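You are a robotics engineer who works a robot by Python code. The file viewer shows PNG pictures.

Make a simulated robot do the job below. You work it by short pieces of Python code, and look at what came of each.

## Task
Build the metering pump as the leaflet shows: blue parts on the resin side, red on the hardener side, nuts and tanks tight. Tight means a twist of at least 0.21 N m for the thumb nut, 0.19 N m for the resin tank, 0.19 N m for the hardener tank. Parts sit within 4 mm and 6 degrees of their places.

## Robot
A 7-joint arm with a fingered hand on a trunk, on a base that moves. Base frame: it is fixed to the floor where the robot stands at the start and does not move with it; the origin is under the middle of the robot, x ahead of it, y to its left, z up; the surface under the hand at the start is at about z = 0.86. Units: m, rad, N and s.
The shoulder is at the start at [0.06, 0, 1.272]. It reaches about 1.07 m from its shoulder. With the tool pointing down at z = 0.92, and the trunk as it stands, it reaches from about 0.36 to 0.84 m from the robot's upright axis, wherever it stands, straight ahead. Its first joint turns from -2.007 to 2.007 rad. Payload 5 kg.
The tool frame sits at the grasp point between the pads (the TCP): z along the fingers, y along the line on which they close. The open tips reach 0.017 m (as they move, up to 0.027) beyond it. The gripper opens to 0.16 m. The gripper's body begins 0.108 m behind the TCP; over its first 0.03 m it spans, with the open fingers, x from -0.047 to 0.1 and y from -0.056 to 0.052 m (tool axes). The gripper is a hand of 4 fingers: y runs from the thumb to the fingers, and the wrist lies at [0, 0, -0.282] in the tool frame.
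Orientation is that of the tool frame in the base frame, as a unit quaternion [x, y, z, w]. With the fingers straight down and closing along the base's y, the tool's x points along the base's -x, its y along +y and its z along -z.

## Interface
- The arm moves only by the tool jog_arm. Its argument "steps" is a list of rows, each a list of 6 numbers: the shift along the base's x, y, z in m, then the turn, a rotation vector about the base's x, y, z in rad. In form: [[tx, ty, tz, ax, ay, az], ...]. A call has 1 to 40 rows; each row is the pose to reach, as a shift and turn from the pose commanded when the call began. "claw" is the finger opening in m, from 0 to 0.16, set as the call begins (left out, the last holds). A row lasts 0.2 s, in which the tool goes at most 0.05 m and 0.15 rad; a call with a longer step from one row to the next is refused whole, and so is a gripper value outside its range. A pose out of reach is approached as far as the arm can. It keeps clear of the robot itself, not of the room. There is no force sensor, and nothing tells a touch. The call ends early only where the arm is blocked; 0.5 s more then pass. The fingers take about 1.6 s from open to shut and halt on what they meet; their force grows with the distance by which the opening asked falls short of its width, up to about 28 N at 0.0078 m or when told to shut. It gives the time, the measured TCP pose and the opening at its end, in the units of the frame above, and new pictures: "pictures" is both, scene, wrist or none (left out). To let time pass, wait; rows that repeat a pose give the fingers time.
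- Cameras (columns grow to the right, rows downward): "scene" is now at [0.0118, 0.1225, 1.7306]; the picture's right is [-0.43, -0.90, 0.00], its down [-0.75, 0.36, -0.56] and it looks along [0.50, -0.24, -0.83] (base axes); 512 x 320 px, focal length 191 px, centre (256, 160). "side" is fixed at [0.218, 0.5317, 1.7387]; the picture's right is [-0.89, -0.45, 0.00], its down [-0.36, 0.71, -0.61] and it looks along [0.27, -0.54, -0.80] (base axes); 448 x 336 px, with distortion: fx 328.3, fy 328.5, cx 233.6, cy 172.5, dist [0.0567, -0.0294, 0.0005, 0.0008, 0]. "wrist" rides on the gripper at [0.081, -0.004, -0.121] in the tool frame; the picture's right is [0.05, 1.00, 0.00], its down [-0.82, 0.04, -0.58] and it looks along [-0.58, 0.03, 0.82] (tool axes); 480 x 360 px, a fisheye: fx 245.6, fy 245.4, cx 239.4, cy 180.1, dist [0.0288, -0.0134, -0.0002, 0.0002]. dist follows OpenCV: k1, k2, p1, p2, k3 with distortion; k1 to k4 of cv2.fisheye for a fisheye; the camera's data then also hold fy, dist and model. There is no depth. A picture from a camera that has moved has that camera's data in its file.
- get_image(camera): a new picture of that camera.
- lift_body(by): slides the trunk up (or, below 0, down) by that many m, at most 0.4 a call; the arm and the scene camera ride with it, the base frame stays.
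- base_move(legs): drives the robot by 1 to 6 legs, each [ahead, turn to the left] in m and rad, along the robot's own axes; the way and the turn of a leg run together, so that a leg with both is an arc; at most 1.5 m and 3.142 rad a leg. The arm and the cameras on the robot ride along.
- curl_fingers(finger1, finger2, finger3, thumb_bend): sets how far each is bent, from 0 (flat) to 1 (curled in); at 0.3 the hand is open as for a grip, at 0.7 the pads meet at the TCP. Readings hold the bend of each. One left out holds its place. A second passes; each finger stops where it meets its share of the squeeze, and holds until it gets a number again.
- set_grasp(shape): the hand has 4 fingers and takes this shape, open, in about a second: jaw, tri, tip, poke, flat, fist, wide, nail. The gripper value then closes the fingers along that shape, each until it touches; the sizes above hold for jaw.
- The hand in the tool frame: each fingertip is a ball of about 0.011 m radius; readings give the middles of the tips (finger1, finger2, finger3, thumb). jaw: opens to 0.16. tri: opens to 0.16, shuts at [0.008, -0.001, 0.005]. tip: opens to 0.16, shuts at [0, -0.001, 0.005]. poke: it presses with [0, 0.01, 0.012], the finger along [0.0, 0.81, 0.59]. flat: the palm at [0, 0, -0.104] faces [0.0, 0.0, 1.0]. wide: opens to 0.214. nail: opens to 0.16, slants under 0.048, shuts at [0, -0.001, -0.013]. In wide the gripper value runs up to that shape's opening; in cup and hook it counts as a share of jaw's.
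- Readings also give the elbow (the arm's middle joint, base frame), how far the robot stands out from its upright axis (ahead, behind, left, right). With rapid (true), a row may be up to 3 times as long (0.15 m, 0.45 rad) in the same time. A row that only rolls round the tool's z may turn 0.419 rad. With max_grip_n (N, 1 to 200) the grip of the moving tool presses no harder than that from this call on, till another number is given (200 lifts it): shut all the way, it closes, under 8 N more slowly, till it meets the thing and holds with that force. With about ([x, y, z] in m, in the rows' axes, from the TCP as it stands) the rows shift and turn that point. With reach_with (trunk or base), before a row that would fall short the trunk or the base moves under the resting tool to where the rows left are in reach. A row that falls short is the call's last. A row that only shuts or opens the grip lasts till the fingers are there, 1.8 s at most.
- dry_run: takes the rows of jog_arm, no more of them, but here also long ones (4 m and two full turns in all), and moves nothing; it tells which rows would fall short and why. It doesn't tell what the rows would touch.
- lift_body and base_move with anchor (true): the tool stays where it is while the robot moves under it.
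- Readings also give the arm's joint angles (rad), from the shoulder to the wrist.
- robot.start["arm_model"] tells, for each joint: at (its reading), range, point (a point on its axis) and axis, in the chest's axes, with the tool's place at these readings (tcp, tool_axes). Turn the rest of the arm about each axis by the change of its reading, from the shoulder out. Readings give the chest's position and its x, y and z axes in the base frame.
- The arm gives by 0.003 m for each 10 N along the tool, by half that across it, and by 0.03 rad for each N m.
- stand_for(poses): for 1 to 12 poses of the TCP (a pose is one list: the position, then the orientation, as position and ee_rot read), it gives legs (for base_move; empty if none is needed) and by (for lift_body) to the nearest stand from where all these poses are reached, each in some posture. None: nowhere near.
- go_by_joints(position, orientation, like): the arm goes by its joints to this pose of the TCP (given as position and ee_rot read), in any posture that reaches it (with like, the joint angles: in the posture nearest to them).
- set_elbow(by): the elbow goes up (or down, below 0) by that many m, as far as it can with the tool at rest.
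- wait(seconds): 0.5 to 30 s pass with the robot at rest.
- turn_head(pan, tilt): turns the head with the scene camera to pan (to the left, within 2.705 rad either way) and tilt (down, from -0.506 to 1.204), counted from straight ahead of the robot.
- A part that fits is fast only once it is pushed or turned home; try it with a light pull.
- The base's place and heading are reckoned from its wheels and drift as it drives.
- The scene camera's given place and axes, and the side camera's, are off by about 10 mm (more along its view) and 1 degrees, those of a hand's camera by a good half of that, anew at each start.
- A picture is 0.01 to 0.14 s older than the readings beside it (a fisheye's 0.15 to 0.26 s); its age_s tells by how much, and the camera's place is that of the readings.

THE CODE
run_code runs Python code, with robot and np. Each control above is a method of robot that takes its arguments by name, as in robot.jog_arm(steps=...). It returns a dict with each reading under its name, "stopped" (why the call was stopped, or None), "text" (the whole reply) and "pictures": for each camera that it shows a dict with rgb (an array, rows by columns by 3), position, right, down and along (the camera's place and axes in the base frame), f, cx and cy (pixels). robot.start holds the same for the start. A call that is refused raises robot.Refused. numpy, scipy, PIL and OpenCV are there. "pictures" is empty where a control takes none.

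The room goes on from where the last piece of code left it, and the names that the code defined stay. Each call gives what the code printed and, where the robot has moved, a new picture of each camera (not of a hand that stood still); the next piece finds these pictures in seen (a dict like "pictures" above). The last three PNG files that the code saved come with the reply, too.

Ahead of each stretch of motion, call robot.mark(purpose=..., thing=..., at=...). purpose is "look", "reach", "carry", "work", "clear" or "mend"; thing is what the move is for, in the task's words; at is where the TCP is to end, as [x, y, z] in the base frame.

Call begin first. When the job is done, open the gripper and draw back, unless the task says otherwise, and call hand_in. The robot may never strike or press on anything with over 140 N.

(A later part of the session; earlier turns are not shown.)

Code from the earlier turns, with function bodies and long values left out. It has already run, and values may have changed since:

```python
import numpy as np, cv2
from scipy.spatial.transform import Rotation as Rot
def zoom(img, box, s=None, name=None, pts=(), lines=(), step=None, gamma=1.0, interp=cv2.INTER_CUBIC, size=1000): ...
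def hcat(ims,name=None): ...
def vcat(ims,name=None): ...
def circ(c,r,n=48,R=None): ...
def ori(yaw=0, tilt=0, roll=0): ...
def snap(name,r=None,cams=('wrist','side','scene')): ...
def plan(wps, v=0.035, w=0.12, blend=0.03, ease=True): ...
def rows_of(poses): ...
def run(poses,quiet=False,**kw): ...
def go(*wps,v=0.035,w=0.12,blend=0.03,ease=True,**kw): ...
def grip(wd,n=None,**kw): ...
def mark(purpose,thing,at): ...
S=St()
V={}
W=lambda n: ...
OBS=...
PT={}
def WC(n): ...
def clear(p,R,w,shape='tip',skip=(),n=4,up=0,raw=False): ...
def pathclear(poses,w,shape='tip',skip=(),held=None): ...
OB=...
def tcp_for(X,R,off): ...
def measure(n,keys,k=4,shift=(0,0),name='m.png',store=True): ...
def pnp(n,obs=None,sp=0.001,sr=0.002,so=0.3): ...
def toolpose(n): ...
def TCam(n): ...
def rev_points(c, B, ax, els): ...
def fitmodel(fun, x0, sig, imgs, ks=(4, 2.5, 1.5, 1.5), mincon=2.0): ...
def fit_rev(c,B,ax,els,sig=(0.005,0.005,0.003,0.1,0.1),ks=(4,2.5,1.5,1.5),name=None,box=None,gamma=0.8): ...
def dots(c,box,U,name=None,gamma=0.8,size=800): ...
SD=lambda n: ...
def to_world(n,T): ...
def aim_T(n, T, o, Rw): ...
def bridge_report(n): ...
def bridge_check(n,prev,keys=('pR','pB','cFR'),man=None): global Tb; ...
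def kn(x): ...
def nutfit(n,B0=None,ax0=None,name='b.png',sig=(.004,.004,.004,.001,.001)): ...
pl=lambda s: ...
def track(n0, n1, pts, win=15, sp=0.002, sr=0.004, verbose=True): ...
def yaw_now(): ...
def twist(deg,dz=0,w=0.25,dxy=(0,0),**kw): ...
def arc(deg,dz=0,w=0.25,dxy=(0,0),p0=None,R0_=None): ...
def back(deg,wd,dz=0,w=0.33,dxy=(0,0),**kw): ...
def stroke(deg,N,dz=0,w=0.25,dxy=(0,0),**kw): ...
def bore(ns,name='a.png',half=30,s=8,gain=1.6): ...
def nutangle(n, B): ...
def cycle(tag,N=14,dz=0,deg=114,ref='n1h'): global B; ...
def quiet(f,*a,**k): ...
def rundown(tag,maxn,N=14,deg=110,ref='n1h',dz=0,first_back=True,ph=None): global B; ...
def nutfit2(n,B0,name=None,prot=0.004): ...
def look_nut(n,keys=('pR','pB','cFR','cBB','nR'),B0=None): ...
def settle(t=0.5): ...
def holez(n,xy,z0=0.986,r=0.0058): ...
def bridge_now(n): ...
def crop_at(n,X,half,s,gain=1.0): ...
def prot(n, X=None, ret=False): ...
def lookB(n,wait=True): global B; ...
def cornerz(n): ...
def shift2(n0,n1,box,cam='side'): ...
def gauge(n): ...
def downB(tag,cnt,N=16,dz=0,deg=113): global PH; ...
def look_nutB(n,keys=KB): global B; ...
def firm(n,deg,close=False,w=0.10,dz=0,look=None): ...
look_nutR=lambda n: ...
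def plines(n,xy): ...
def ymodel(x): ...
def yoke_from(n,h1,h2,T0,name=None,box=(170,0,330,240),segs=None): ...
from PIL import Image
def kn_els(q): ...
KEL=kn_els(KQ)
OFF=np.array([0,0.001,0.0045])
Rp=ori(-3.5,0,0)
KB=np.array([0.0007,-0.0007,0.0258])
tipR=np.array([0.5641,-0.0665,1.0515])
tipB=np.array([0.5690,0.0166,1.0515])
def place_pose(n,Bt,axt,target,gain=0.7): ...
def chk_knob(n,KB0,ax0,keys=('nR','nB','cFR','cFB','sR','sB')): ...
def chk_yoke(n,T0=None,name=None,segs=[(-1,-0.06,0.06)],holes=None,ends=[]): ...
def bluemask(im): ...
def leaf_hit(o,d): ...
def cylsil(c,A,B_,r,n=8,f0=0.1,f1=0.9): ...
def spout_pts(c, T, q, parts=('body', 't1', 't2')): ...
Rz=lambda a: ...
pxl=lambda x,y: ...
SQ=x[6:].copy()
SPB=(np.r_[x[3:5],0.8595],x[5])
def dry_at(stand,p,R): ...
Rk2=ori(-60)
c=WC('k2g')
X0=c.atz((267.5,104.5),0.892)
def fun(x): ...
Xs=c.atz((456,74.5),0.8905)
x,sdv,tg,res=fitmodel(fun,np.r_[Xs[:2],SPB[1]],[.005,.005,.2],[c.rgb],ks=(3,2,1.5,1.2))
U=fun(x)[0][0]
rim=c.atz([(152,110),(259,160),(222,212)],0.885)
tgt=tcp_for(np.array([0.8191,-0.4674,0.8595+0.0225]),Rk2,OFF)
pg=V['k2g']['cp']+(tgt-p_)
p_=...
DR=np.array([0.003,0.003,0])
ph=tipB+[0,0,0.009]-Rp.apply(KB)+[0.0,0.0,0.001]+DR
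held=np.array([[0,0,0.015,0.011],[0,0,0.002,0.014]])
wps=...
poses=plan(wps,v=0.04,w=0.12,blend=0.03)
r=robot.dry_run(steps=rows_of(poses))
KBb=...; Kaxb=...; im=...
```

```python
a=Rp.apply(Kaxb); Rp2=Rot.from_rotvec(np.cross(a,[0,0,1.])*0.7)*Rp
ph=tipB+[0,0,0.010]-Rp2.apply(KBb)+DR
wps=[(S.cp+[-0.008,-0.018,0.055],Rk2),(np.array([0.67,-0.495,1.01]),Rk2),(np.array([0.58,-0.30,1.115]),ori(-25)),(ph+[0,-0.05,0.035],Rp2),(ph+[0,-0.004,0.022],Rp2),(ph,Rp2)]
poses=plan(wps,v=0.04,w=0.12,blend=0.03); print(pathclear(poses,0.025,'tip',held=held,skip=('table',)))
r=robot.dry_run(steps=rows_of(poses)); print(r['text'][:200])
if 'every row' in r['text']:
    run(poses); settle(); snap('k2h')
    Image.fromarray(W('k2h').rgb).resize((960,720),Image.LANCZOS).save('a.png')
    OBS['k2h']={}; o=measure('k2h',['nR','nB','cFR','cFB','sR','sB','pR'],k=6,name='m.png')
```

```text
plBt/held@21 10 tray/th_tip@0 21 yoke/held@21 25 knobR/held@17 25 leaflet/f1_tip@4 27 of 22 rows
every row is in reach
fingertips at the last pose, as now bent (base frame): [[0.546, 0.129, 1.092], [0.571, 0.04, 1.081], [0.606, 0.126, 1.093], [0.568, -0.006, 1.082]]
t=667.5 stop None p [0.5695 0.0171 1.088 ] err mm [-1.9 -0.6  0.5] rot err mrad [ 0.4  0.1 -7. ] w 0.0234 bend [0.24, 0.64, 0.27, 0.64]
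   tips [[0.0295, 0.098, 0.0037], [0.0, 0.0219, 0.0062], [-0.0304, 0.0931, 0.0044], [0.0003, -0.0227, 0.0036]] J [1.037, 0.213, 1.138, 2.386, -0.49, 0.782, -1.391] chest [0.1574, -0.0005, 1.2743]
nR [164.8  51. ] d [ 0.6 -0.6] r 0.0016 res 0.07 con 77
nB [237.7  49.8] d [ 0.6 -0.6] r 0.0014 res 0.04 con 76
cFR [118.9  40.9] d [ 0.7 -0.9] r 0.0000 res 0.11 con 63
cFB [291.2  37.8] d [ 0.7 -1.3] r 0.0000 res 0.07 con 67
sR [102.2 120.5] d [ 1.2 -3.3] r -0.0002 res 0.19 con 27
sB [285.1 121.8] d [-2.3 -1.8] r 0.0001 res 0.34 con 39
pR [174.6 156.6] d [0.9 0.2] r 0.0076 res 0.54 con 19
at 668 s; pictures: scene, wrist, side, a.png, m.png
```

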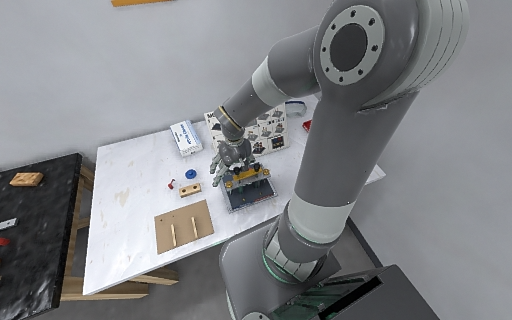

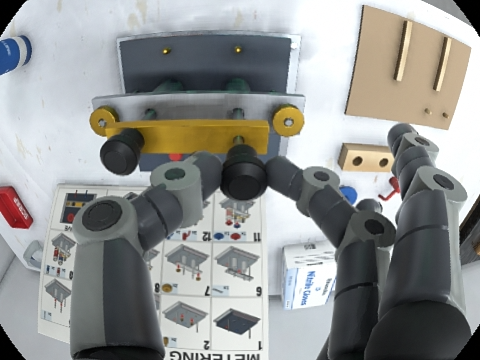

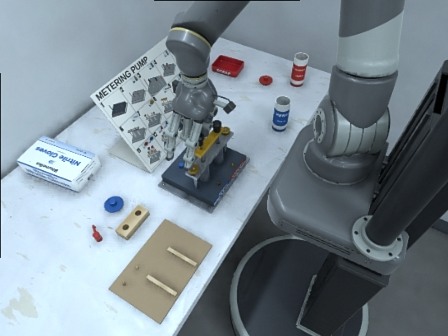

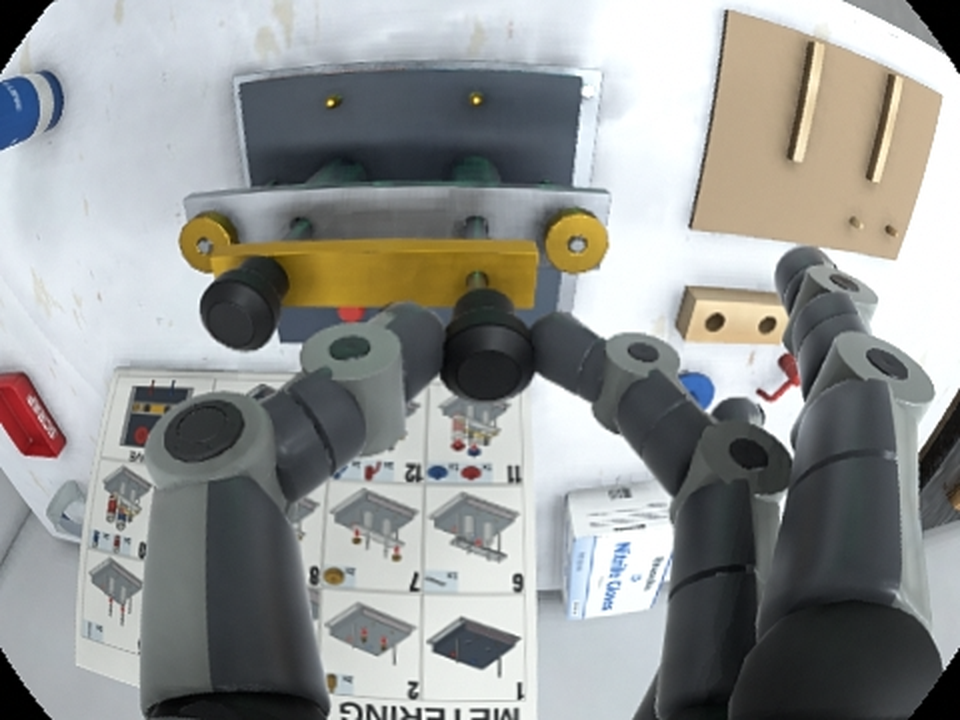

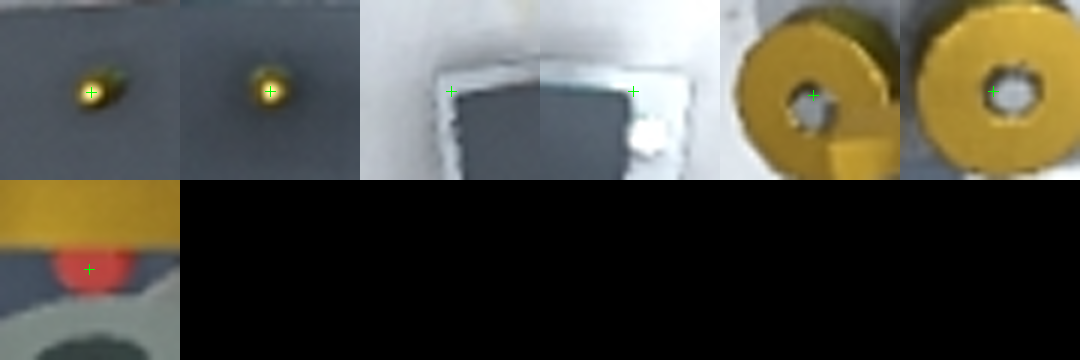

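```python
def chk_knob(n,KB0,ax0,keys=('nR','nB','cFR','cFB','sR','sB'),shift=(0.8,-1.0),name=None):
    OBS[n]={}; quiet(measure,n,list(keys),k=2.5,shift=shift,name=name); pnp(n,sp=0.002,sr=0.003)
    KB1,Kax1,im=fit_rev(TCam(n),KB0,ax0,KEL,sig=(0.003,0.003,0.0005,0.1,0.1))
    p_,R_=toolpose(n); print('knob bottom world',p_+R_.apply(KB1),'axis',R_.apply(Kax1))
    return KB1,Kax1
KB1,Kax1=chk_knob('k2h',KBb,Kaxb,name='m.png')
c=WC('k2h'); L=[]
for X in(tipB,):
    L+= [c.proj(circ(X,0.0013)),c.proj(circ(X-[0,0,0.002],0.003)),(c.proj(circ(np.r_[X[:2],1.038],0.003)),(255,0,0))]
hcat([zoom(c,(218,120,268,170),10,lines=L,gamma=0.7),dots(c,(95,120,150,180),rev_points(c,np.r_[tipR[:2],1.038],[0,0,1],KEL)[0],size=500)],'a.png')
fit_rev(c,np.r_[tipR[:2],1.038],[0,0,1],KEL,sig=(0.001,0.001,0.004,0.03,0.03))
```

```text
pnp k2h e [ 1.  -0.6  0.  -1.2 -0.4 -2. ] sd [0.4 0.4 0.4 2.3 2.3 1.6] res {'nR': [-0.1, -0.2], 'nB': [0.1, -0.3], 'cFR': [-0.2, 0.2], 'cFB': [-0.1, 0.4], 'sR': [0.1, -0.2], 'sB': [0.0, 0.1]}
  true tcp [0.5706 0.0172 1.0875] true-cmd mm [-0.9 -0.5  0. ] rot mrad [ 0.8  3.6 -7.4]
fit B [-0.0019  0.0015  0.0287] ax [-0.0572  0.0391 -0.9976] sd [0.3 0.1 0.4 6.3 5.5] res 0.32
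knob bottom world [0.5728 0.0191 1.0589] axis [0.0507 0.0172 0.9986]
fit B [ 0.5639 -0.0652  1.0393] ax [ 0.0331 -0.0317  0.9989] sd [0.3 0.3 0.5 7.1 6.6] res 0.25
at 668 s; pictures: m.png, a.png
```

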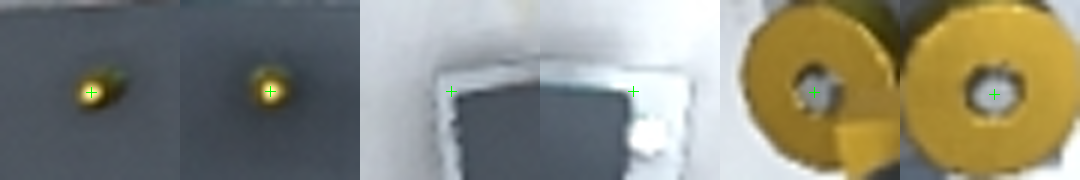

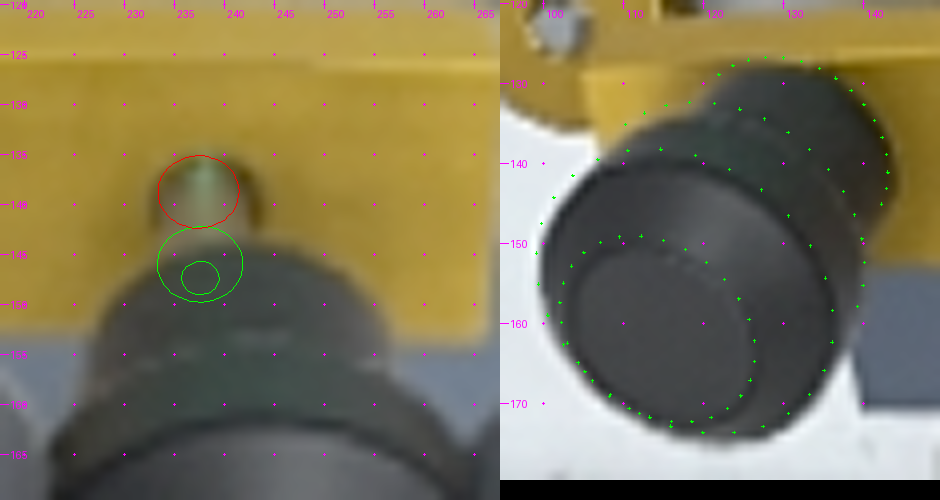

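```python
def fit_knob(n,B0,ax0,name=None,zs=0.0002):
    t=TCam(n)
    def pts(x):
        ax=np.r_[x[3:5],-1]; ax/=np.linalg.norm(ax)
        U,N=rev_points(t,x[:3],ax,KEL); m=abs(U[:,0]-np.median(U[:,0]))<17.5
        return [(U[M],N[M])] if M is not None else m
    M=None; x0=np.r_[B0,np.array(ax0[:2])/abs(ax0[2])]; M=pts(x0)
    x,sd_,tg,res=fitmodel(pts,x0,[.003,.003,zs,.1,.1],[t.rgb],ks=(3,2,1.5,1.2),mincon=1.0)
    ax=np.r_[x[3:5],-1]; ax/=np.linalg.norm(ax); print(n,'B',x[:3],'ax',ax,'res %.2f'%res)
    return x[:3],ax,dots(t,(210,135,275,205),pts(x)[0][0],gamma=0.5,size=500)
ims=[]
for n,z in(('k1c',0.0262),('k1i',0.0258),('k2c',0.0268),('k2d',0.0265),('k2h',0.0265)):
    b,a,im=fit_knob(n,np.array([0,0.0005 if n[1]=='2' else -0.0007,z]),[0,0,-1]); ims.append(im)
hcat(ims[2:],'a.png')
KB1,Kax1=b,a
p_,R_=toolpose('k2h'); print('knob bottom world',p_+R_.apply(KB1),'axis',R_.apply(Kax1))
```

```text
k1c B [ 0.0019 -0.001   0.026 ] ax [-0.0108  0.0043 -0.9999] res 0.22
k1i B [ 0.0007 -0.0007  0.0258] ax [-0.0323  0.0237 -0.9992] res 0.36
k2c B [0.0001 0.0002 0.0268] ax [-0.0067  0.     -1.    ] res 0.27
k2d B [-0.0003  0.0015  0.0263] ax [-0.0163  0.0258 -0.9995] res 0.24
k2h B [-0.001   0.0014  0.0266] ax [-0.0193  0.0381 -0.9991] res 0.27
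knob bottom world [0.5719 0.0191 1.061 ] axis [0.0128 0.0187 0.9997]
at 668 s; pictures: a.png
```

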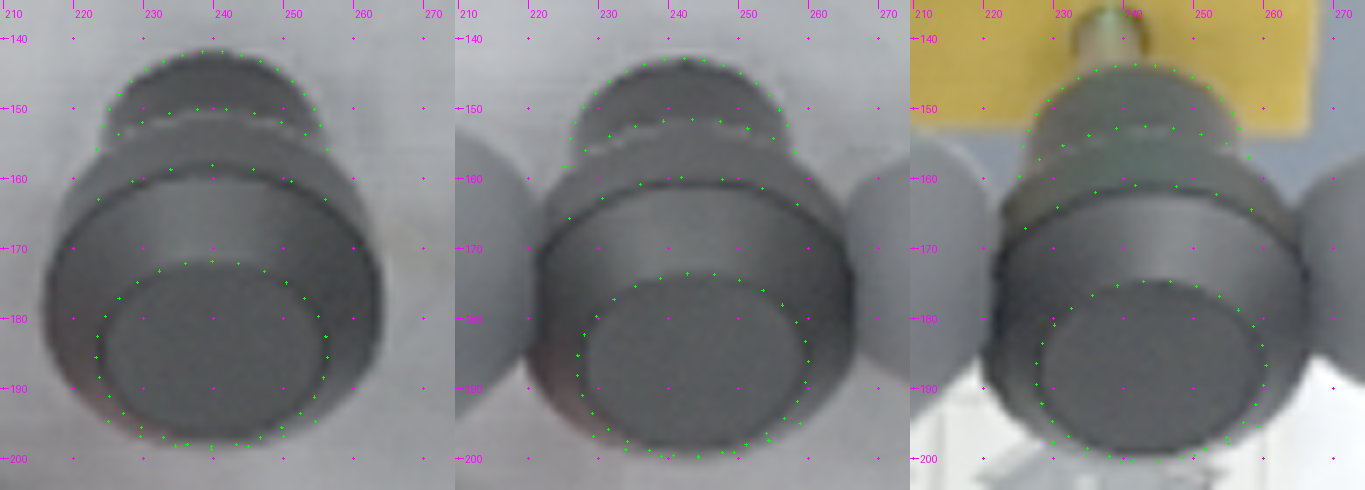

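```python
tipB=np.array([0.5694,0.0167,1.0515])
p1,R1=place_pose('k2h',KB1,Kax1,np.r_[tipB[:2],1.054])
print((p1-S.cp)*1000)
go((p1,R1),v=0.004)
settle(); snap('k2i')
def chk2(n,B0,a0,keys=('nR','nB','cFR','cFB','sB'),shift=(0.8,-1.0)):
    OBS[n]={}; quiet(measure,n,list(keys),k=2.5,shift=shift,name='m.png'); pnp(n,sp=0.002,sr=0.003)
    b,a,im=fit_knob(n,B0,a0); p_,R_=toolpose(n); print('knob bottom world',p_+R_.apply(b),'axis',R_.apply(a)); return b,a
KB2,Kax2=chk2('k2i',KB1,Kax1)
zoom(WC('k2i'),(90,100,310,220),4,'a.png',gamma=0.7)
```

```text
[-2.7756 -2.6995 -6.9993]
t=669.2 stop None p [0.5662 0.0145 1.081 ] err mm [-2.4 -0.5  0.5] rot err mrad [ 3.2  2.6 -6.9] w 0.0234 bend [0.24, 0.64, 0.27, 0.64]
   tips [[0.0295, 0.098, 0.0037], [0.0, 0.0219, 0.0062], [-0.0304, 0.0931, 0.0044], [0.0003, -0.0227, 0.0036]] J [1.054, 0.227, 1.131, 2.407, -0.483, 0.74, -1.396] chest [0.1576, -0.0002, 1.2743]
pnp k2i e [ 1.1  0.  -0.5 -0.3 -1.  -0.9] sd [0.5 0.4 0.6 2.4 2.7 1.9] res {'nR': [0.0, -0.4], 'nB': [0.1, -0.4], 'cFR': [-0.1, 0.4], 'cFB': [-0.1, 0.5], 'sB': [-0.0, 0.0]}
  true tcp [0.5673 0.0132 1.0804] true-cmd mm [-1.4 -1.8 -0.1] rot mrad [ 2.7  2.9 -7. ]
k2i B [-0.001   0.0014  0.0266] ax [-0.0262  0.0439 -0.9987] res 0.41
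knob bottom world [0.5688 0.0155 1.0539] axis [0.0103 0.0091 0.9999]
at 670 s; pictures: scene, wrist, side, m.png, a.png
```

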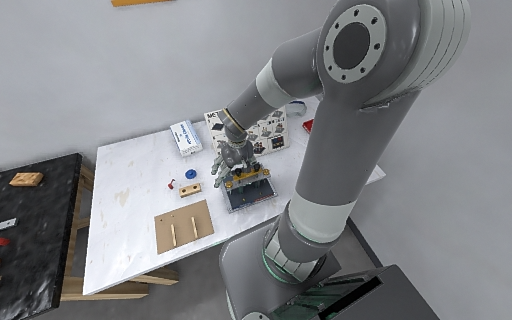

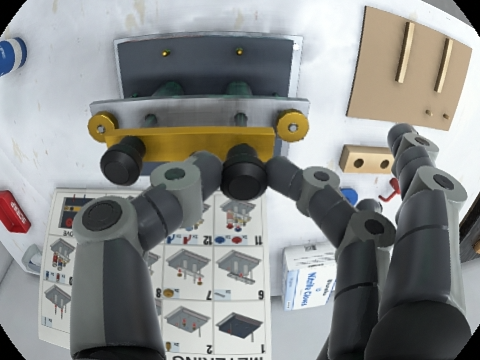

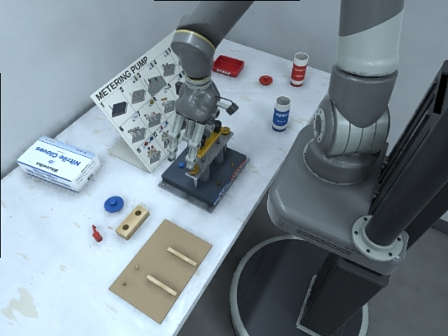

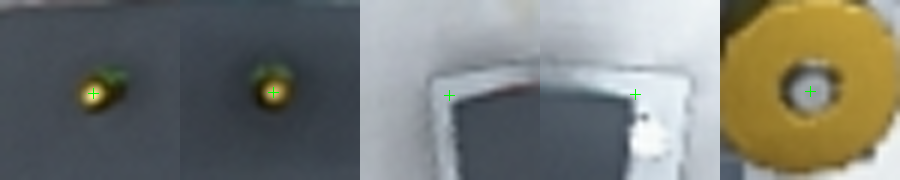

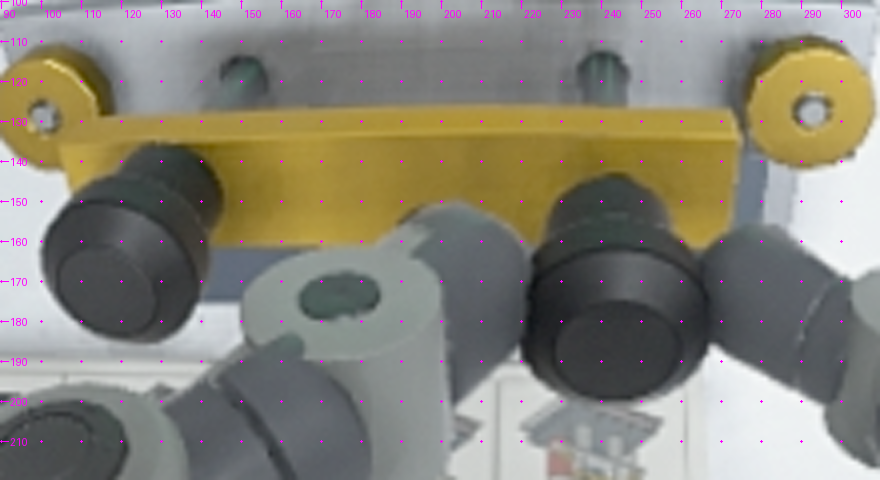

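```python
c=WC('k2i'); L=[]
for z,r_ in((0.985,0.005),(1.0,0.005),(1.025,0.005)):
    L.append(c.proj(circ([0.5694,0.0165,z],r_)))
L.append((c.proj(circ([0.5694,0.0167,1.054],0.0106)),(255,0,0)))
L.append((c.proj(np.array([[0.5694+x*0.998+y*0.06,0.0167-x*0.06+y*0.998,1.038] for x,y in[(-.012,-.03),(-.012,0),(-.012,0.0224),(0,0.0224),(.012,0.0224)]])),(0,255,255)))
zoom(c,(215,105,285,175),13,'a.png',lines=L,gamma=0.7)
```

```text
at 670 s; pictures: a.png
```

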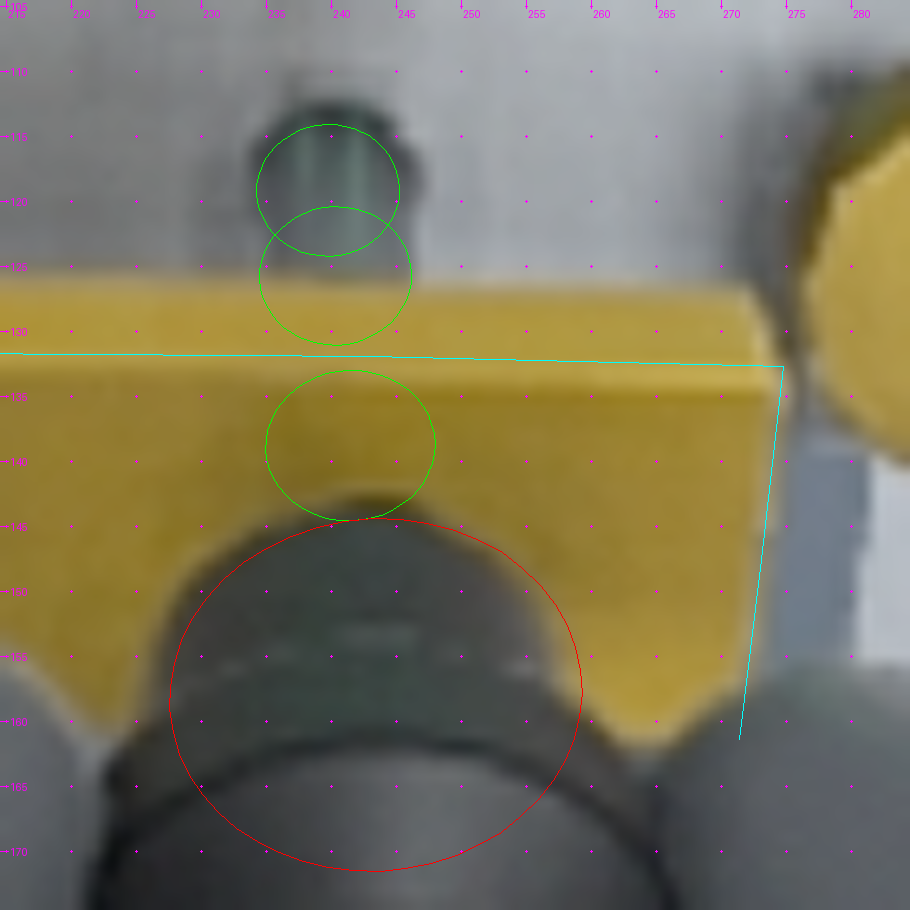

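```python
go((S.cp+[0.0006,0.0014,-0.0005],None),(S.cp+[0.0006,0.0014,-0.009],None),v=0.0025,blend=0.001)
settle(); snap('k2j')
KB3,Kax3=chk2('k2j',KB2,Kax2)
zoom(WC('k2j'),(90,100,310,220),4,'a.png',gamma=0.7)
```

```text
t=671.2 stop None p [0.5651 0.0153 1.0709] err mm [-4.1 -1.1 -0.6] rot err mrad [ 3.1  0.6 -6.9] w 0.0234 bend [0.24, 0.64, 0.27, 0.64]
   tips [[0.0295, 0.098, 0.0037], [0.0, 0.0219, 0.0062], [-0.0304, 0.0931, 0.0044], [0.0003, -0.0227, 0.0036]] J [1.004, 0.257, 1.089, 2.412, -0.527, 0.714, -1.339] chest [0.1575, -0.0003, 1.2743]
pnp k2j e [ 0.7 -0.2 -1.5 -0.3 -0.6 -2.9] sd [0.5 0.4 0.6 2.4 2.7 2. ] res {'nR': [0.2, -0.5], 'nB': [-0.0, -0.5], 'cFR': [-0.1, 0.3], 'cFB': [-0.2, 0.7], 'sB': [0.0, 0.1]}
  true tcp [0.5673 0.0148 1.0704] true-cmd mm [-2.  -1.6 -1.1] rot mrad [ 2.9  1.8 -7.8]
k2j B [-0.0009  0.0015  0.0267] ax [-0.0496  0.0357 -0.9981] res 0.29
knob bottom world [0.5688 0.0171 1.0438] axis [ 0.032  -0.0009  0.9995]
at 672 s; pictures: scene, wrist, side, m.png, a.png
```

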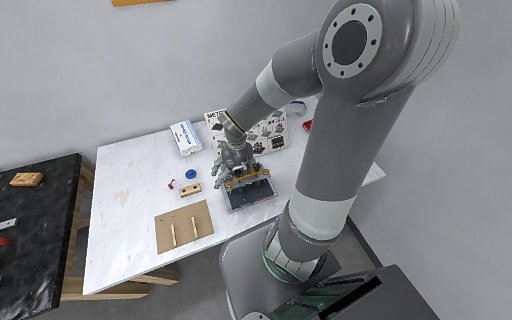

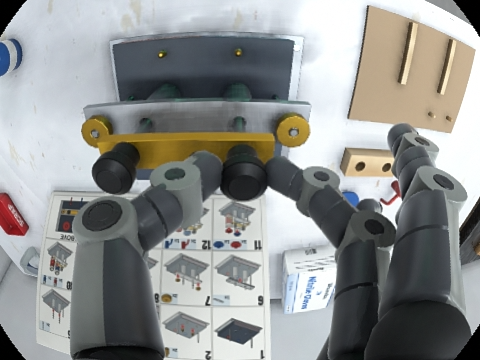

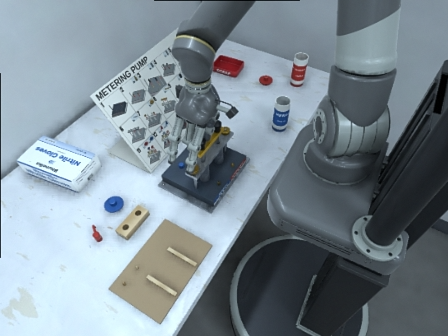

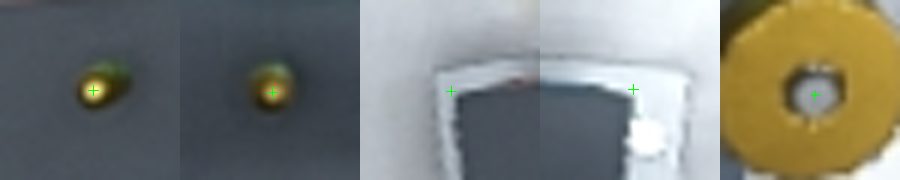

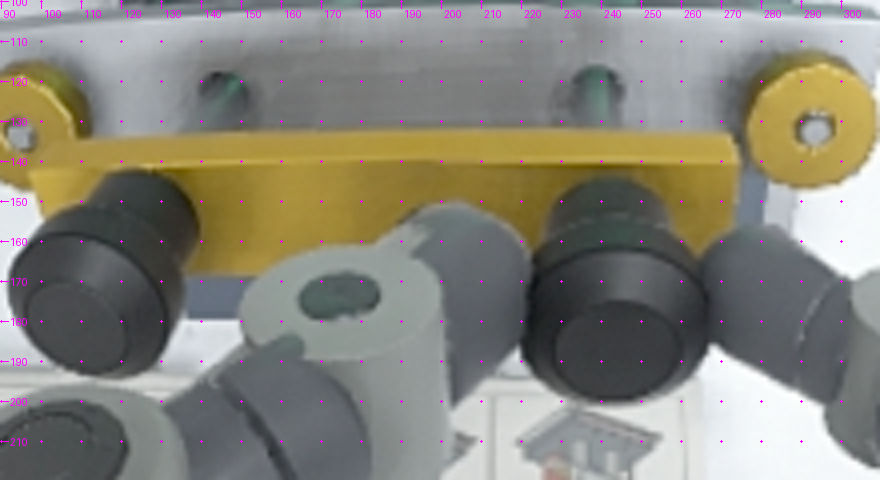

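```python
mark('work','knob',S.cp+[0,0,-0.008])
go((S.cp+[0,0,-0.014],None),v=0.003,max_grip_n=25)
settle(); snap('k2l')
KB4,Kax4=chk2('k2l',KB3,Kax3)
zoom(WC('k2l'),(80,100,310,220),4,'a.png',gamma=0.7)
```

```text
t=673.5 stop None p [0.567  0.0147 1.0649] err mm [-2.2 -1.7  7.4] rot err mrad [ 1.  -1.4 -5. ] w 0.0237 bend [0.27, 0.65, 0.28, 0.65]
   tips [[0.0304, 0.0949, 0.0049], [0.0, 0.0219, 0.0062], [-0.0298, 0.0931, 0.0046], [0.0002, -0.0225, 0.0035]] J [0.965, 0.279, 1.052, 2.412, -0.56, 0.693, -1.299] chest [0.1555, 0.0004, 1.2745]
pnp k2l e [ 0.5 -0.9 -1.4 -1.1 -1.5 -1.4] sd [0.4 0.4 0.5 2.3 2.8 1.9] res {'nR': [0.1, -0.5], 'nB': [0.1, -0.3], 'cFR': [-0.2, 0.4], 'cFB': [-0.0, 0.7], 'sB': [-0.1, -0.1]}
  true tcp [0.5684 0.0146 1.0634] true-cmd mm [-0.8 -1.8  5.9] rot mrad [ 1.8 -1.1 -6.6]
k2l B [-0.0008  0.0017  0.0256] ax [-0.0798  0.0387 -0.9961] res 0.26
knob bottom world [0.5699 0.017  1.0379] axis [0.0595 0.0013 0.9982]
at 674 s; pictures: scene, wrist, side, m.png, a.png
```

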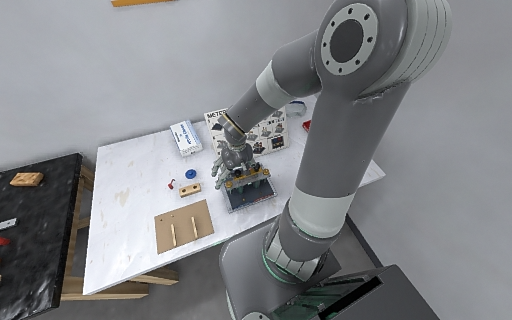

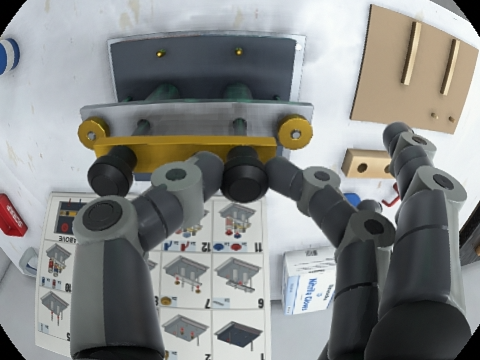

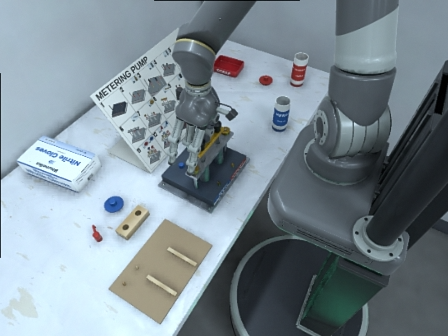

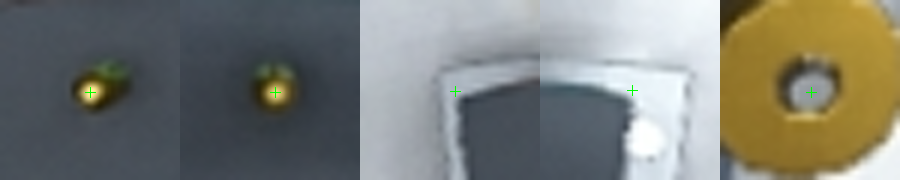

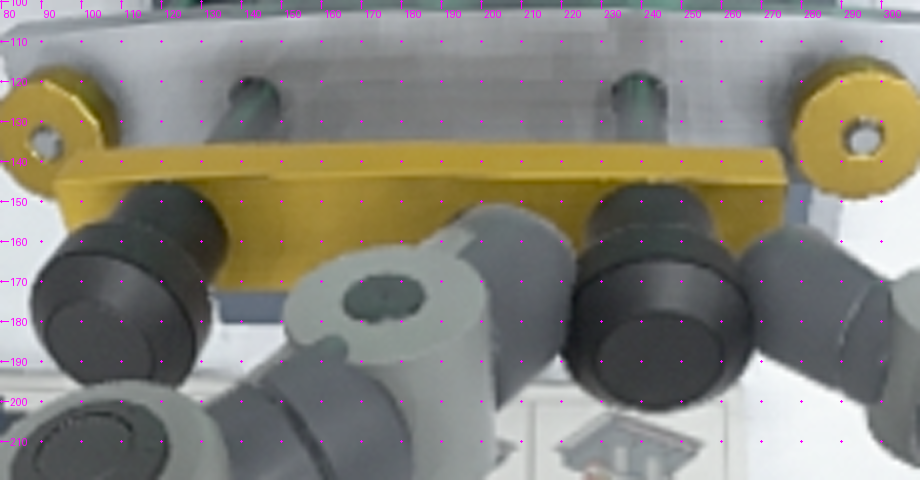

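```python
go(([S.cp[0],S.cp[1],1.068],None),v=0.005)
settle(); snap('k2m')
KB5,Kax5=chk2('k2m',KB4,Kax4)
chk_yoke('k2l'); chk_yoke('k2m')
vcat([zoom(WC(n),(80,105,310,205),4,gamma=0.7) for n in('k2l','k2m')],'a.png')
hcat([zoom(SD(n),(180,110,240,175),8) for n in('k2l','k2m')],'b.png')
```

```text
t=675.3 stop None p [0.5665 0.0163 1.0684] err mm [-2.7 -0.1  0.4] rot err mrad [ 3.2  4.5 -2.8] w 0.0227 bend [0.27, 0.65, 0.28, 0.65]
   tips [[0.0304, 0.0949, 0.0049], [0.0, 0.0219, 0.0062], [-0.0298, 0.0931, 0.0046], [0.0, -0.0233, 0.0045]] J [0.99, 0.264, 1.075, 2.412, -0.536, 0.709, -1.328] chest [0.1577, 0.0001, 1.2741]
pnp k2m e [ 0.9 -0.  -0.1 -0.  -0.6 -2.5] sd [0.4 0.4 0.5 2.3 2.7 2. ] res {'nR': [0.1, -0.5], 'nB': [0.1, -0.4], 'cFR': [-0.2, 0.4], 'cFB': [-0.1, 0.7], 'sB': [-0.1, 0.0]}
  true tcp [0.5677 0.0144 1.0677] true-cmd mm [-1.5 -2.  -0.3] rot mrad [ 3.4  2.7 -6.2]
k2m B [-0.0003  0.0013  0.0257] ax [-0.0737  0.0354 -0.9966] res 0.32
knob bottom world [0.5685 0.0166 1.0421] axis [ 0.057  -0.0032  0.9984]
yoke dz at R 2.4, at B 4.4 mm res 0.28
yoke dz at R 3.1, at B 5.9 mm res 0.23
at 676 s; pictures: scene, wrist, side, m.png, a.png, b.png
```

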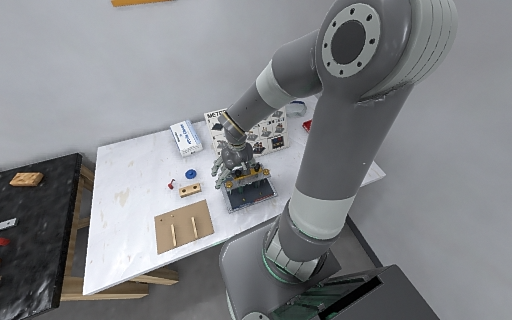

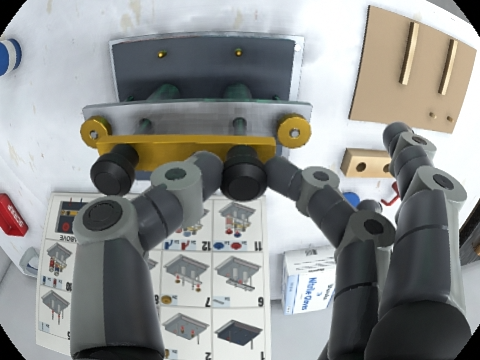

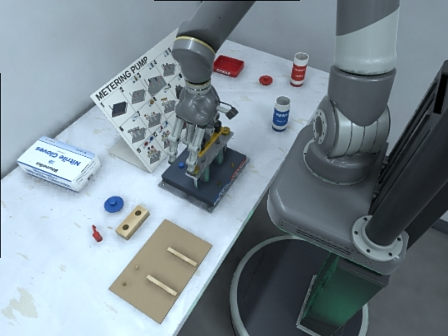

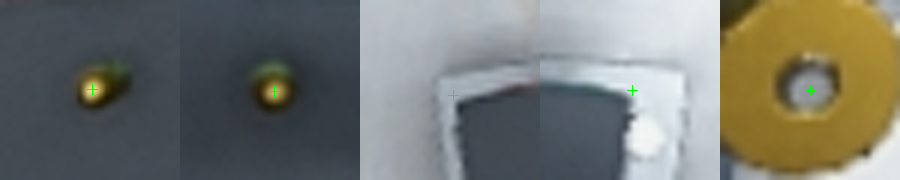

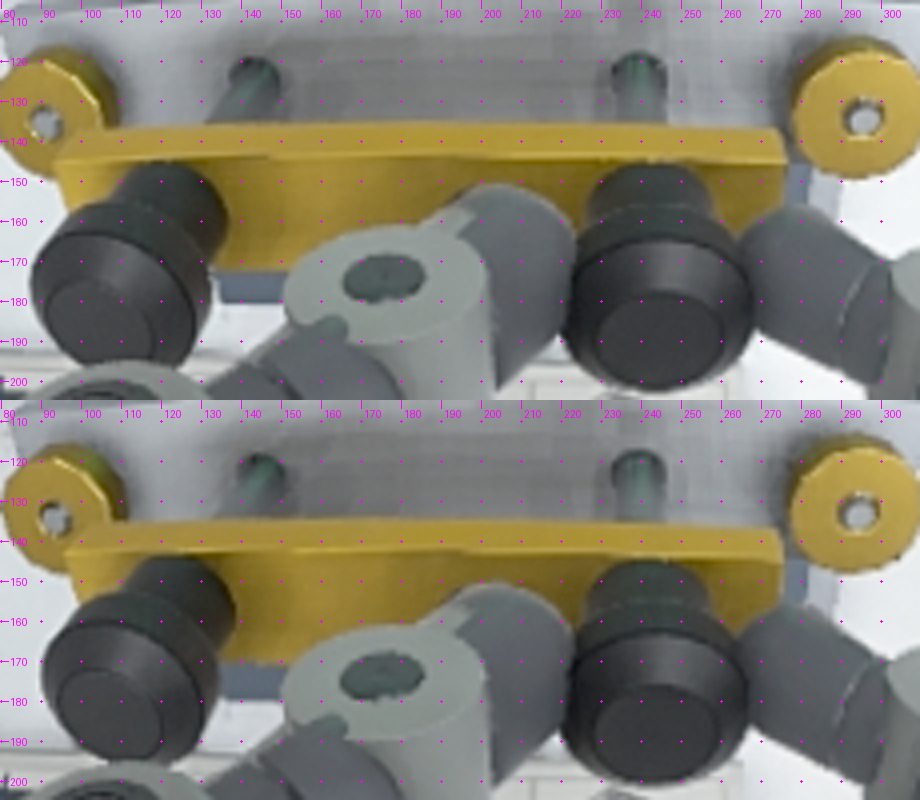

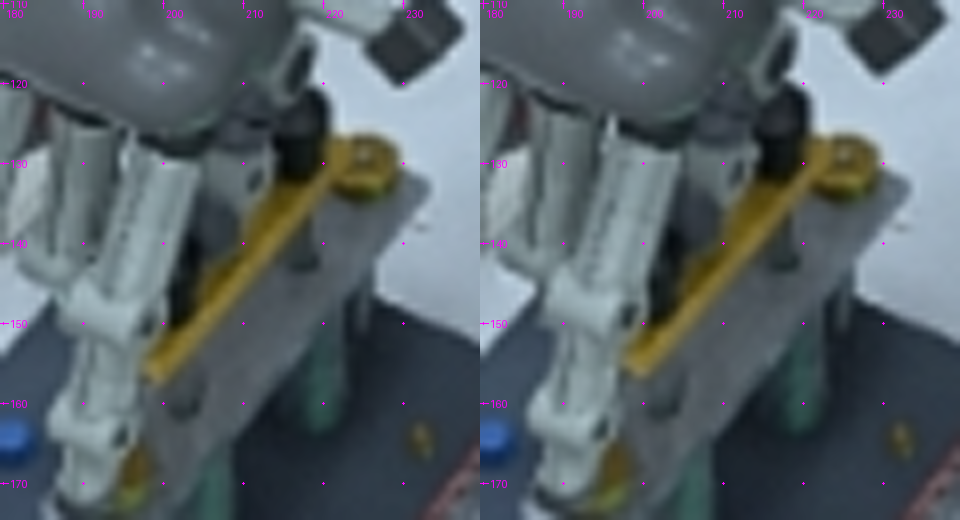

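```python
go(([S.cp[0],S.cp[1],1.0628],None),v=0.005)
mark('clear','knob',S.cp+[0,0,0.045])
grip(0.046)
go((S.cp+[0,0,0.045],None),v=0.025)
settle(); snap('k2r')
OB['knobB']=('c',0.5694,0.0167,0.0144,1.037,1.070)
Image.fromarray(W('k2r').rgb).resize((960,720),Image.LANCZOS).save('a.png')
ims=[]
for X,tag in(([0.4555,-0.34,0.92],'B'),([0.486,-0.612,0.92],'R')):
    cand=[]
    for n in V:
        if 'wrist' not in V[n]['pics']: continue
        try: c=WC(n)
        except Exception: continue
        U=c.proj(np.array([[X[0],X[1],0.86],[X[0],X[1],0.98]])); d=np.linalg.norm(c.pos-X); m=0.03/d*245
        if (U[:,0]>m).all() and (U[:,0]<480-m).all() and (U[:,1]>m*.6).all() and (U[:,1]<360-m*.6).all():
            cand.append((d,n))
    cand.sort(); print(tag,[(n,round(d,2)) for d,n in cand[:25]])
```

```text
t=676.4 stop None p [0.5655 0.0163 1.0648] err mm [-3.7 -0.1  2. ] rot err mrad [ 3.2  2.6 -6.9] w 0.023 bend [0.27, 0.64, 0.28, 0.65]
   tips [[0.0304, 0.0949, 0.0049], [0.0, 0.0219, 0.0062], [-0.0298, 0.0931, 0.0046], [-0.0003, -0.0216, 0.0032]] J [0.972, 0.274, 1.059, 2.414, -0.55, 0.698, -1.307] chest [0.1568, -0.0, 1.2751]
t=677.9 stop None p [0.5656 0.0163 1.0633] err mm [-3.6 -0.1  0.5] rot err mrad [ 3.2  2.6 -6.9] w 0.0471 bend [0.03, 0.58, 0.03, 0.58]
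   tips [[0.0298, 0.1239, -0.0138], [0.0004, 0.0337, 0.0061], [-0.0307, 0.1231, -0.0145], [-0.0003, -0.0351, 0.0034]] J [0.965, 0.279, 1.052, 2.416, -0.557, 0.693, -1.3] chest [0.1574, 0.0005, 1.2754]
t=679.2 stop None p [0.5648 0.0168 1.1069] err mm [-4.4  0.4 -0.9] rot err mrad [ 3.2  2.6 -6.9] w 0.0475 bend [0.02, 0.58, 0.02, 0.58]
   tips [[0.0296, 0.125, -0.0155], [0.0004, 0.0337, 0.0061], [-0.0307, 0.1247, -0.0148], [-0.0003, -0.0351, 0.0034]] J [1.201, 0.127, 1.264, 2.386, -0.353, 0.813, -1.552] chest [0.1575, 0.0005, 1.2752]
B [('n1g', np.float64(0.22)), ('n1A1', np.float64(0.35)), ('n1A0', np.float64(0.35)), ('n1z0', np.float64(0.35)), ('n1h', np.float64(0.36)), ('n1D', np.float64(0.37)), ('n1C2', np.float64(0.37)), ('n1C', np.float64(0.37)), ('t0', np.float64(0.37)), ('n1E', np.float64(0.37)), ('t6', np.float64(0.37)), ('n1F', np.float64(0.37)), ('n1A0e', np.float64(0.37)), ('t2', np.float64(0.37)), ('n1A1e', np.float64(0.38)), ('n1x1e', np.float64(0.38)), ('n1v0e', np.float64(0.38)), ('n1u1e', np.float64(0.38)), ('n1x0e', np.float64(0.38)), ('n1v1e', np.float64(0.38)), ('n1y1e', np.float64(0.38)), ('n1t0e', np.float64(0.38)), ('n1u0e', np.float64(0.38)), ('n1z0e', np.float64(0.38)), ('n1v2e', np.float64(0.38))]
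R [('b1g', np.float64(0.27)), ('b1c', np.float64(0.27)), ('start', np.float64(0.53)), ('n1A1', np.float64(0.59)), ('n1A0', np.float64(0.59)), ('n1v1e', np.float64(0.59)), ('n1z0', np.float64(0.59)), ('n1A0e', np.float64(0.59)), ('n1x1e', np.float64(0.59)), ('n1A1e', np.float64(0.59)), ('n1v0e', np.float64(0.59)), ('n1u1e', np.float64(0.59)), ('n1x0e', np.float64(0.59)), ('n1t0e', np.float64(0.59)), ('n1z0e', np.float64(0.59)), ('n1v3e', np.float64(0.59)), ('n1y1e', np.float64(0.59)), ('n1v2e', np.float64(0.59)), ('n1re', np.float64(0.59)), ('n1p', np.float64(0.59)), ('n1u0e', np.float64(0.59)), ('n1u2e', np.float64(0.59)), ('n1x2e', np.float64(0.6)), ('u1', np.float64(0.6)), ('n1y0e', np.float64(0.6))]
at 680 s; pictures: scene, wrist, side, a.png
```

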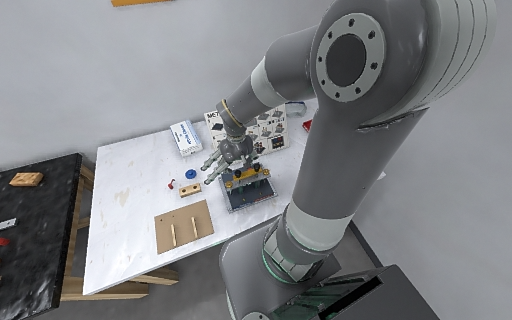

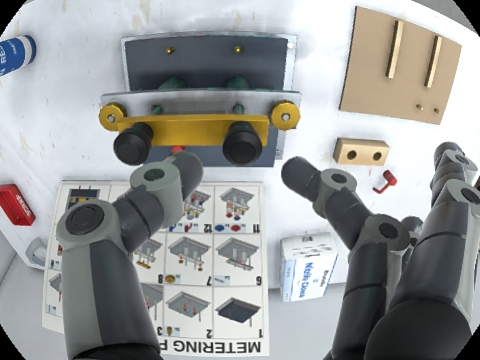

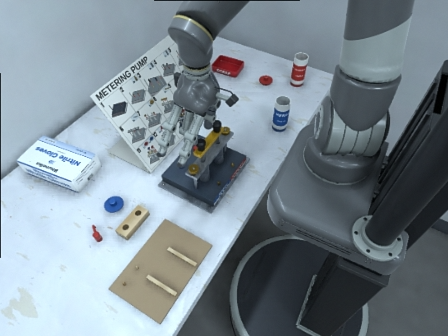

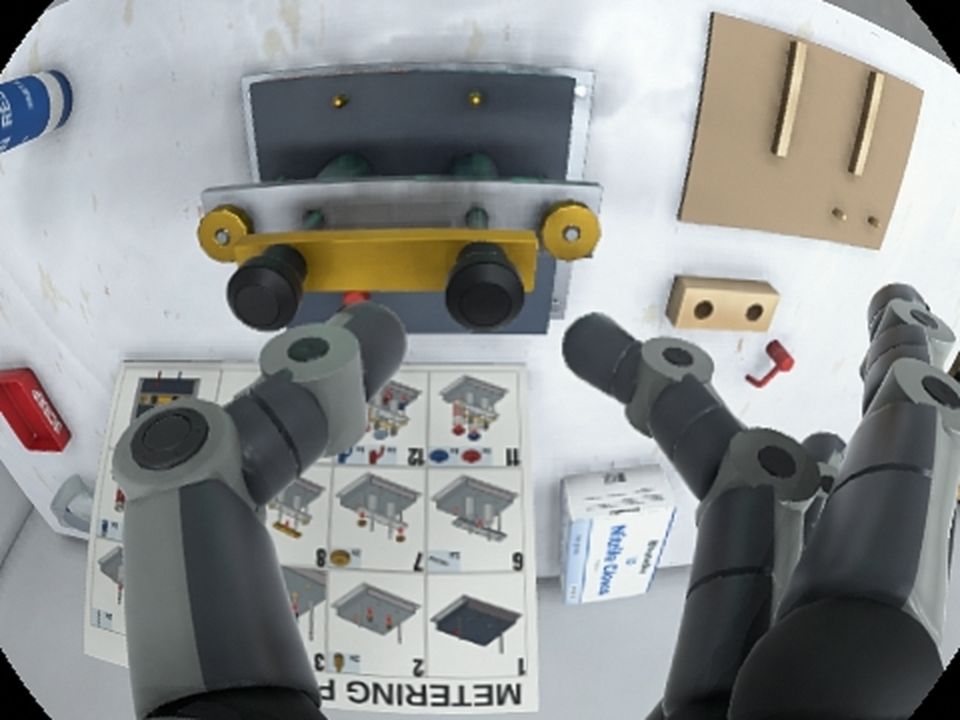

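```python
vb=['y9','k1r','n1g']; vr=['y9','b1g','y6']
def tank_els(q): return [('top',q[1],q[0]),('near',0,q[0]),('side',0.01,q[1]-0.01,q[0])]
def fun(x):
    return [rev_points(WC(n),np.r_[x[0:2],0.8595],[0,0,1],tank_els(x[4:])) for n in vb]+[rev_points(WC(n),np.r_[x[2:4],0.8595],[0,0,1],tank_els(x[4:])) for n in vr]
x0=np.array([0.4555,-0.340,0.486,-0.612,0.026,0.12])
def show_t(x):
    ims=[]
    for n,(U,_) in zip(vb+vr,fun(x)):
        ims.append(dots(WC(n),(U[:,0].min()-10,U[:,1].min()-10,U[:,0].max()+10,U[:,1].max()+10),U,size=450))
    vcat([hcat(ims[:3]),hcat(ims[3:])],'a.png')
x,sdv,tg,res=fitmodel(fun,x0,[.01]*4+[.003,.01],[WC(n).rgb for n in vb+vr],ks=(5,3,2,1.5))
print(x,np.round(sdv*1000,2),res); show_t(x)
```

```text
[ 0.4546 -0.3383  0.4874 -0.6085  0.0263  0.1249] [0.16 0.17 0.21 0.58 0.12 0.16] 0.3803198968298256
at 680 s; pictures: a.png
```

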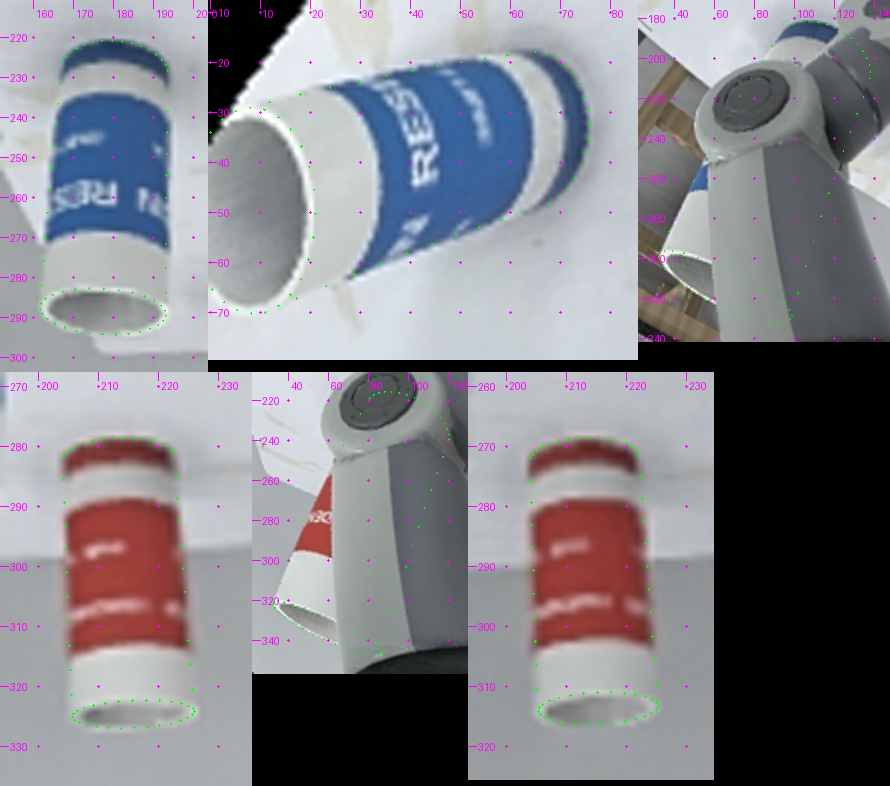

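```python
TR,TH=0.0263,0.1249
OB['tankB']=('c',0.4546,-0.3383,TR,0.86,0.9845); OB['tankR']=('c',0.4874,-0.6085,TR,0.86,0.9845)
print(PT['pR'],PT['pB'])
sv=dict(OB)
for nm,other in(('pB',None),('pR','pB')):
    if other: OB['tank_o']=('c',PT[other][0],PT[other][1],TR,0.9,1.024)
    for shp in('tip','tri','jaw'):
        for w_ in(0.05,0.066):
            row=[]
            for yaw in range(-300,61,15):
                R=ori(yaw); p=tcp_for([PT[nm][0],PT[nm][1],1.012],R,OFF)
                row.append(int(round(clear(p,R,w_,shp,raw=True)*1000)))
            print(nm,shp,w_,' '.join('%3d'%v for v in row))
print('yaw          ',' '.join('%3d'%(v%360 if v<-180 else v) for v in range(-300,61,15)))
OB=sv
```

```text
[ 0.654  -0.073   0.9096] [0.6589 0.0119 0.9095]
pB tip 0.05 -15 -15  -6 -22 -14 -14 -12  14  38  50  39  26  12  -2  -7   3  19  27  35  49  53  43  25   5 -15
pB tip 0.066 -15 -15  -6 -22 -14 -14 -12  14  38  48  37  25  12  -2  -7   3  17  26  35  48  53  43  25   5 -15
pB tri 0.05  -4   3  -4 -22  -7 -14 -12  14  38  50  39  26  12  -2  -7   3  19  27  35  42  35  25  13   3  -4
pB tri 0.066  -6   2  -4 -22  -7 -14 -12  14  38  48  37  25  12  -2  -7   3  17  26  35  44  33  26  11   3  -6
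pB jaw 0.05  -4   3   3  -2  -3   9  16  26  38  47  39  26  12  -2  -7   3  19  27  35  42  35  25  13   3  -4
pB jaw 0.066  -6   2   2  -3  -4   7  14  25  38  48  37  25  12  -2  -7   3  17  26  35  44  33  26  11   3  -6
pR tip 0.05 -16 -14  -4 -22  -6  15  10   2   1   5  14  24  12  -2  -6   5  20  18   4   0   0   0 -15 -10 -16
pR tip 0.066 -16 -14  -4 -22  -6  15   6  -3  -5   1  11  22  12  -2  -6   5  18  18   4  -1  -3   0 -15 -10 -16
pR tri 0.05 -15 -10  -4 -22  -6  15  10   2   1   5  14  24  12  -2  -6   5   4  -5  -6   1   0   0   9  -2 -15
pR tri 0.066 -15 -10  -4 -22  -6  15   6  -3  -5   1  11  22  12  -2  -6   5   4  -7 -10  -3  -3   0   9  -2 -15
pR jaw 0.05  -4   5   4  -2  -2   9  10   2   1   5  14  24  12  -2  -6   5   4  -5  -6   1   0  -3  -7  -2  -4
pR jaw 0.066  -5   3   2  -3  -3   7   6  -3  -5   1  11  22  12  -2  -6   5   4  -7 -10  -3  -3  -7 -10  -3  -5
yaw            60  75  90 105 120 135 150 165 -180 -165 -150 -135 -120 -105 -90 -75 -60 -45 -30 -15   0  15  30  45  60
at 680 s; pictures: none, as the robot has not moved
```

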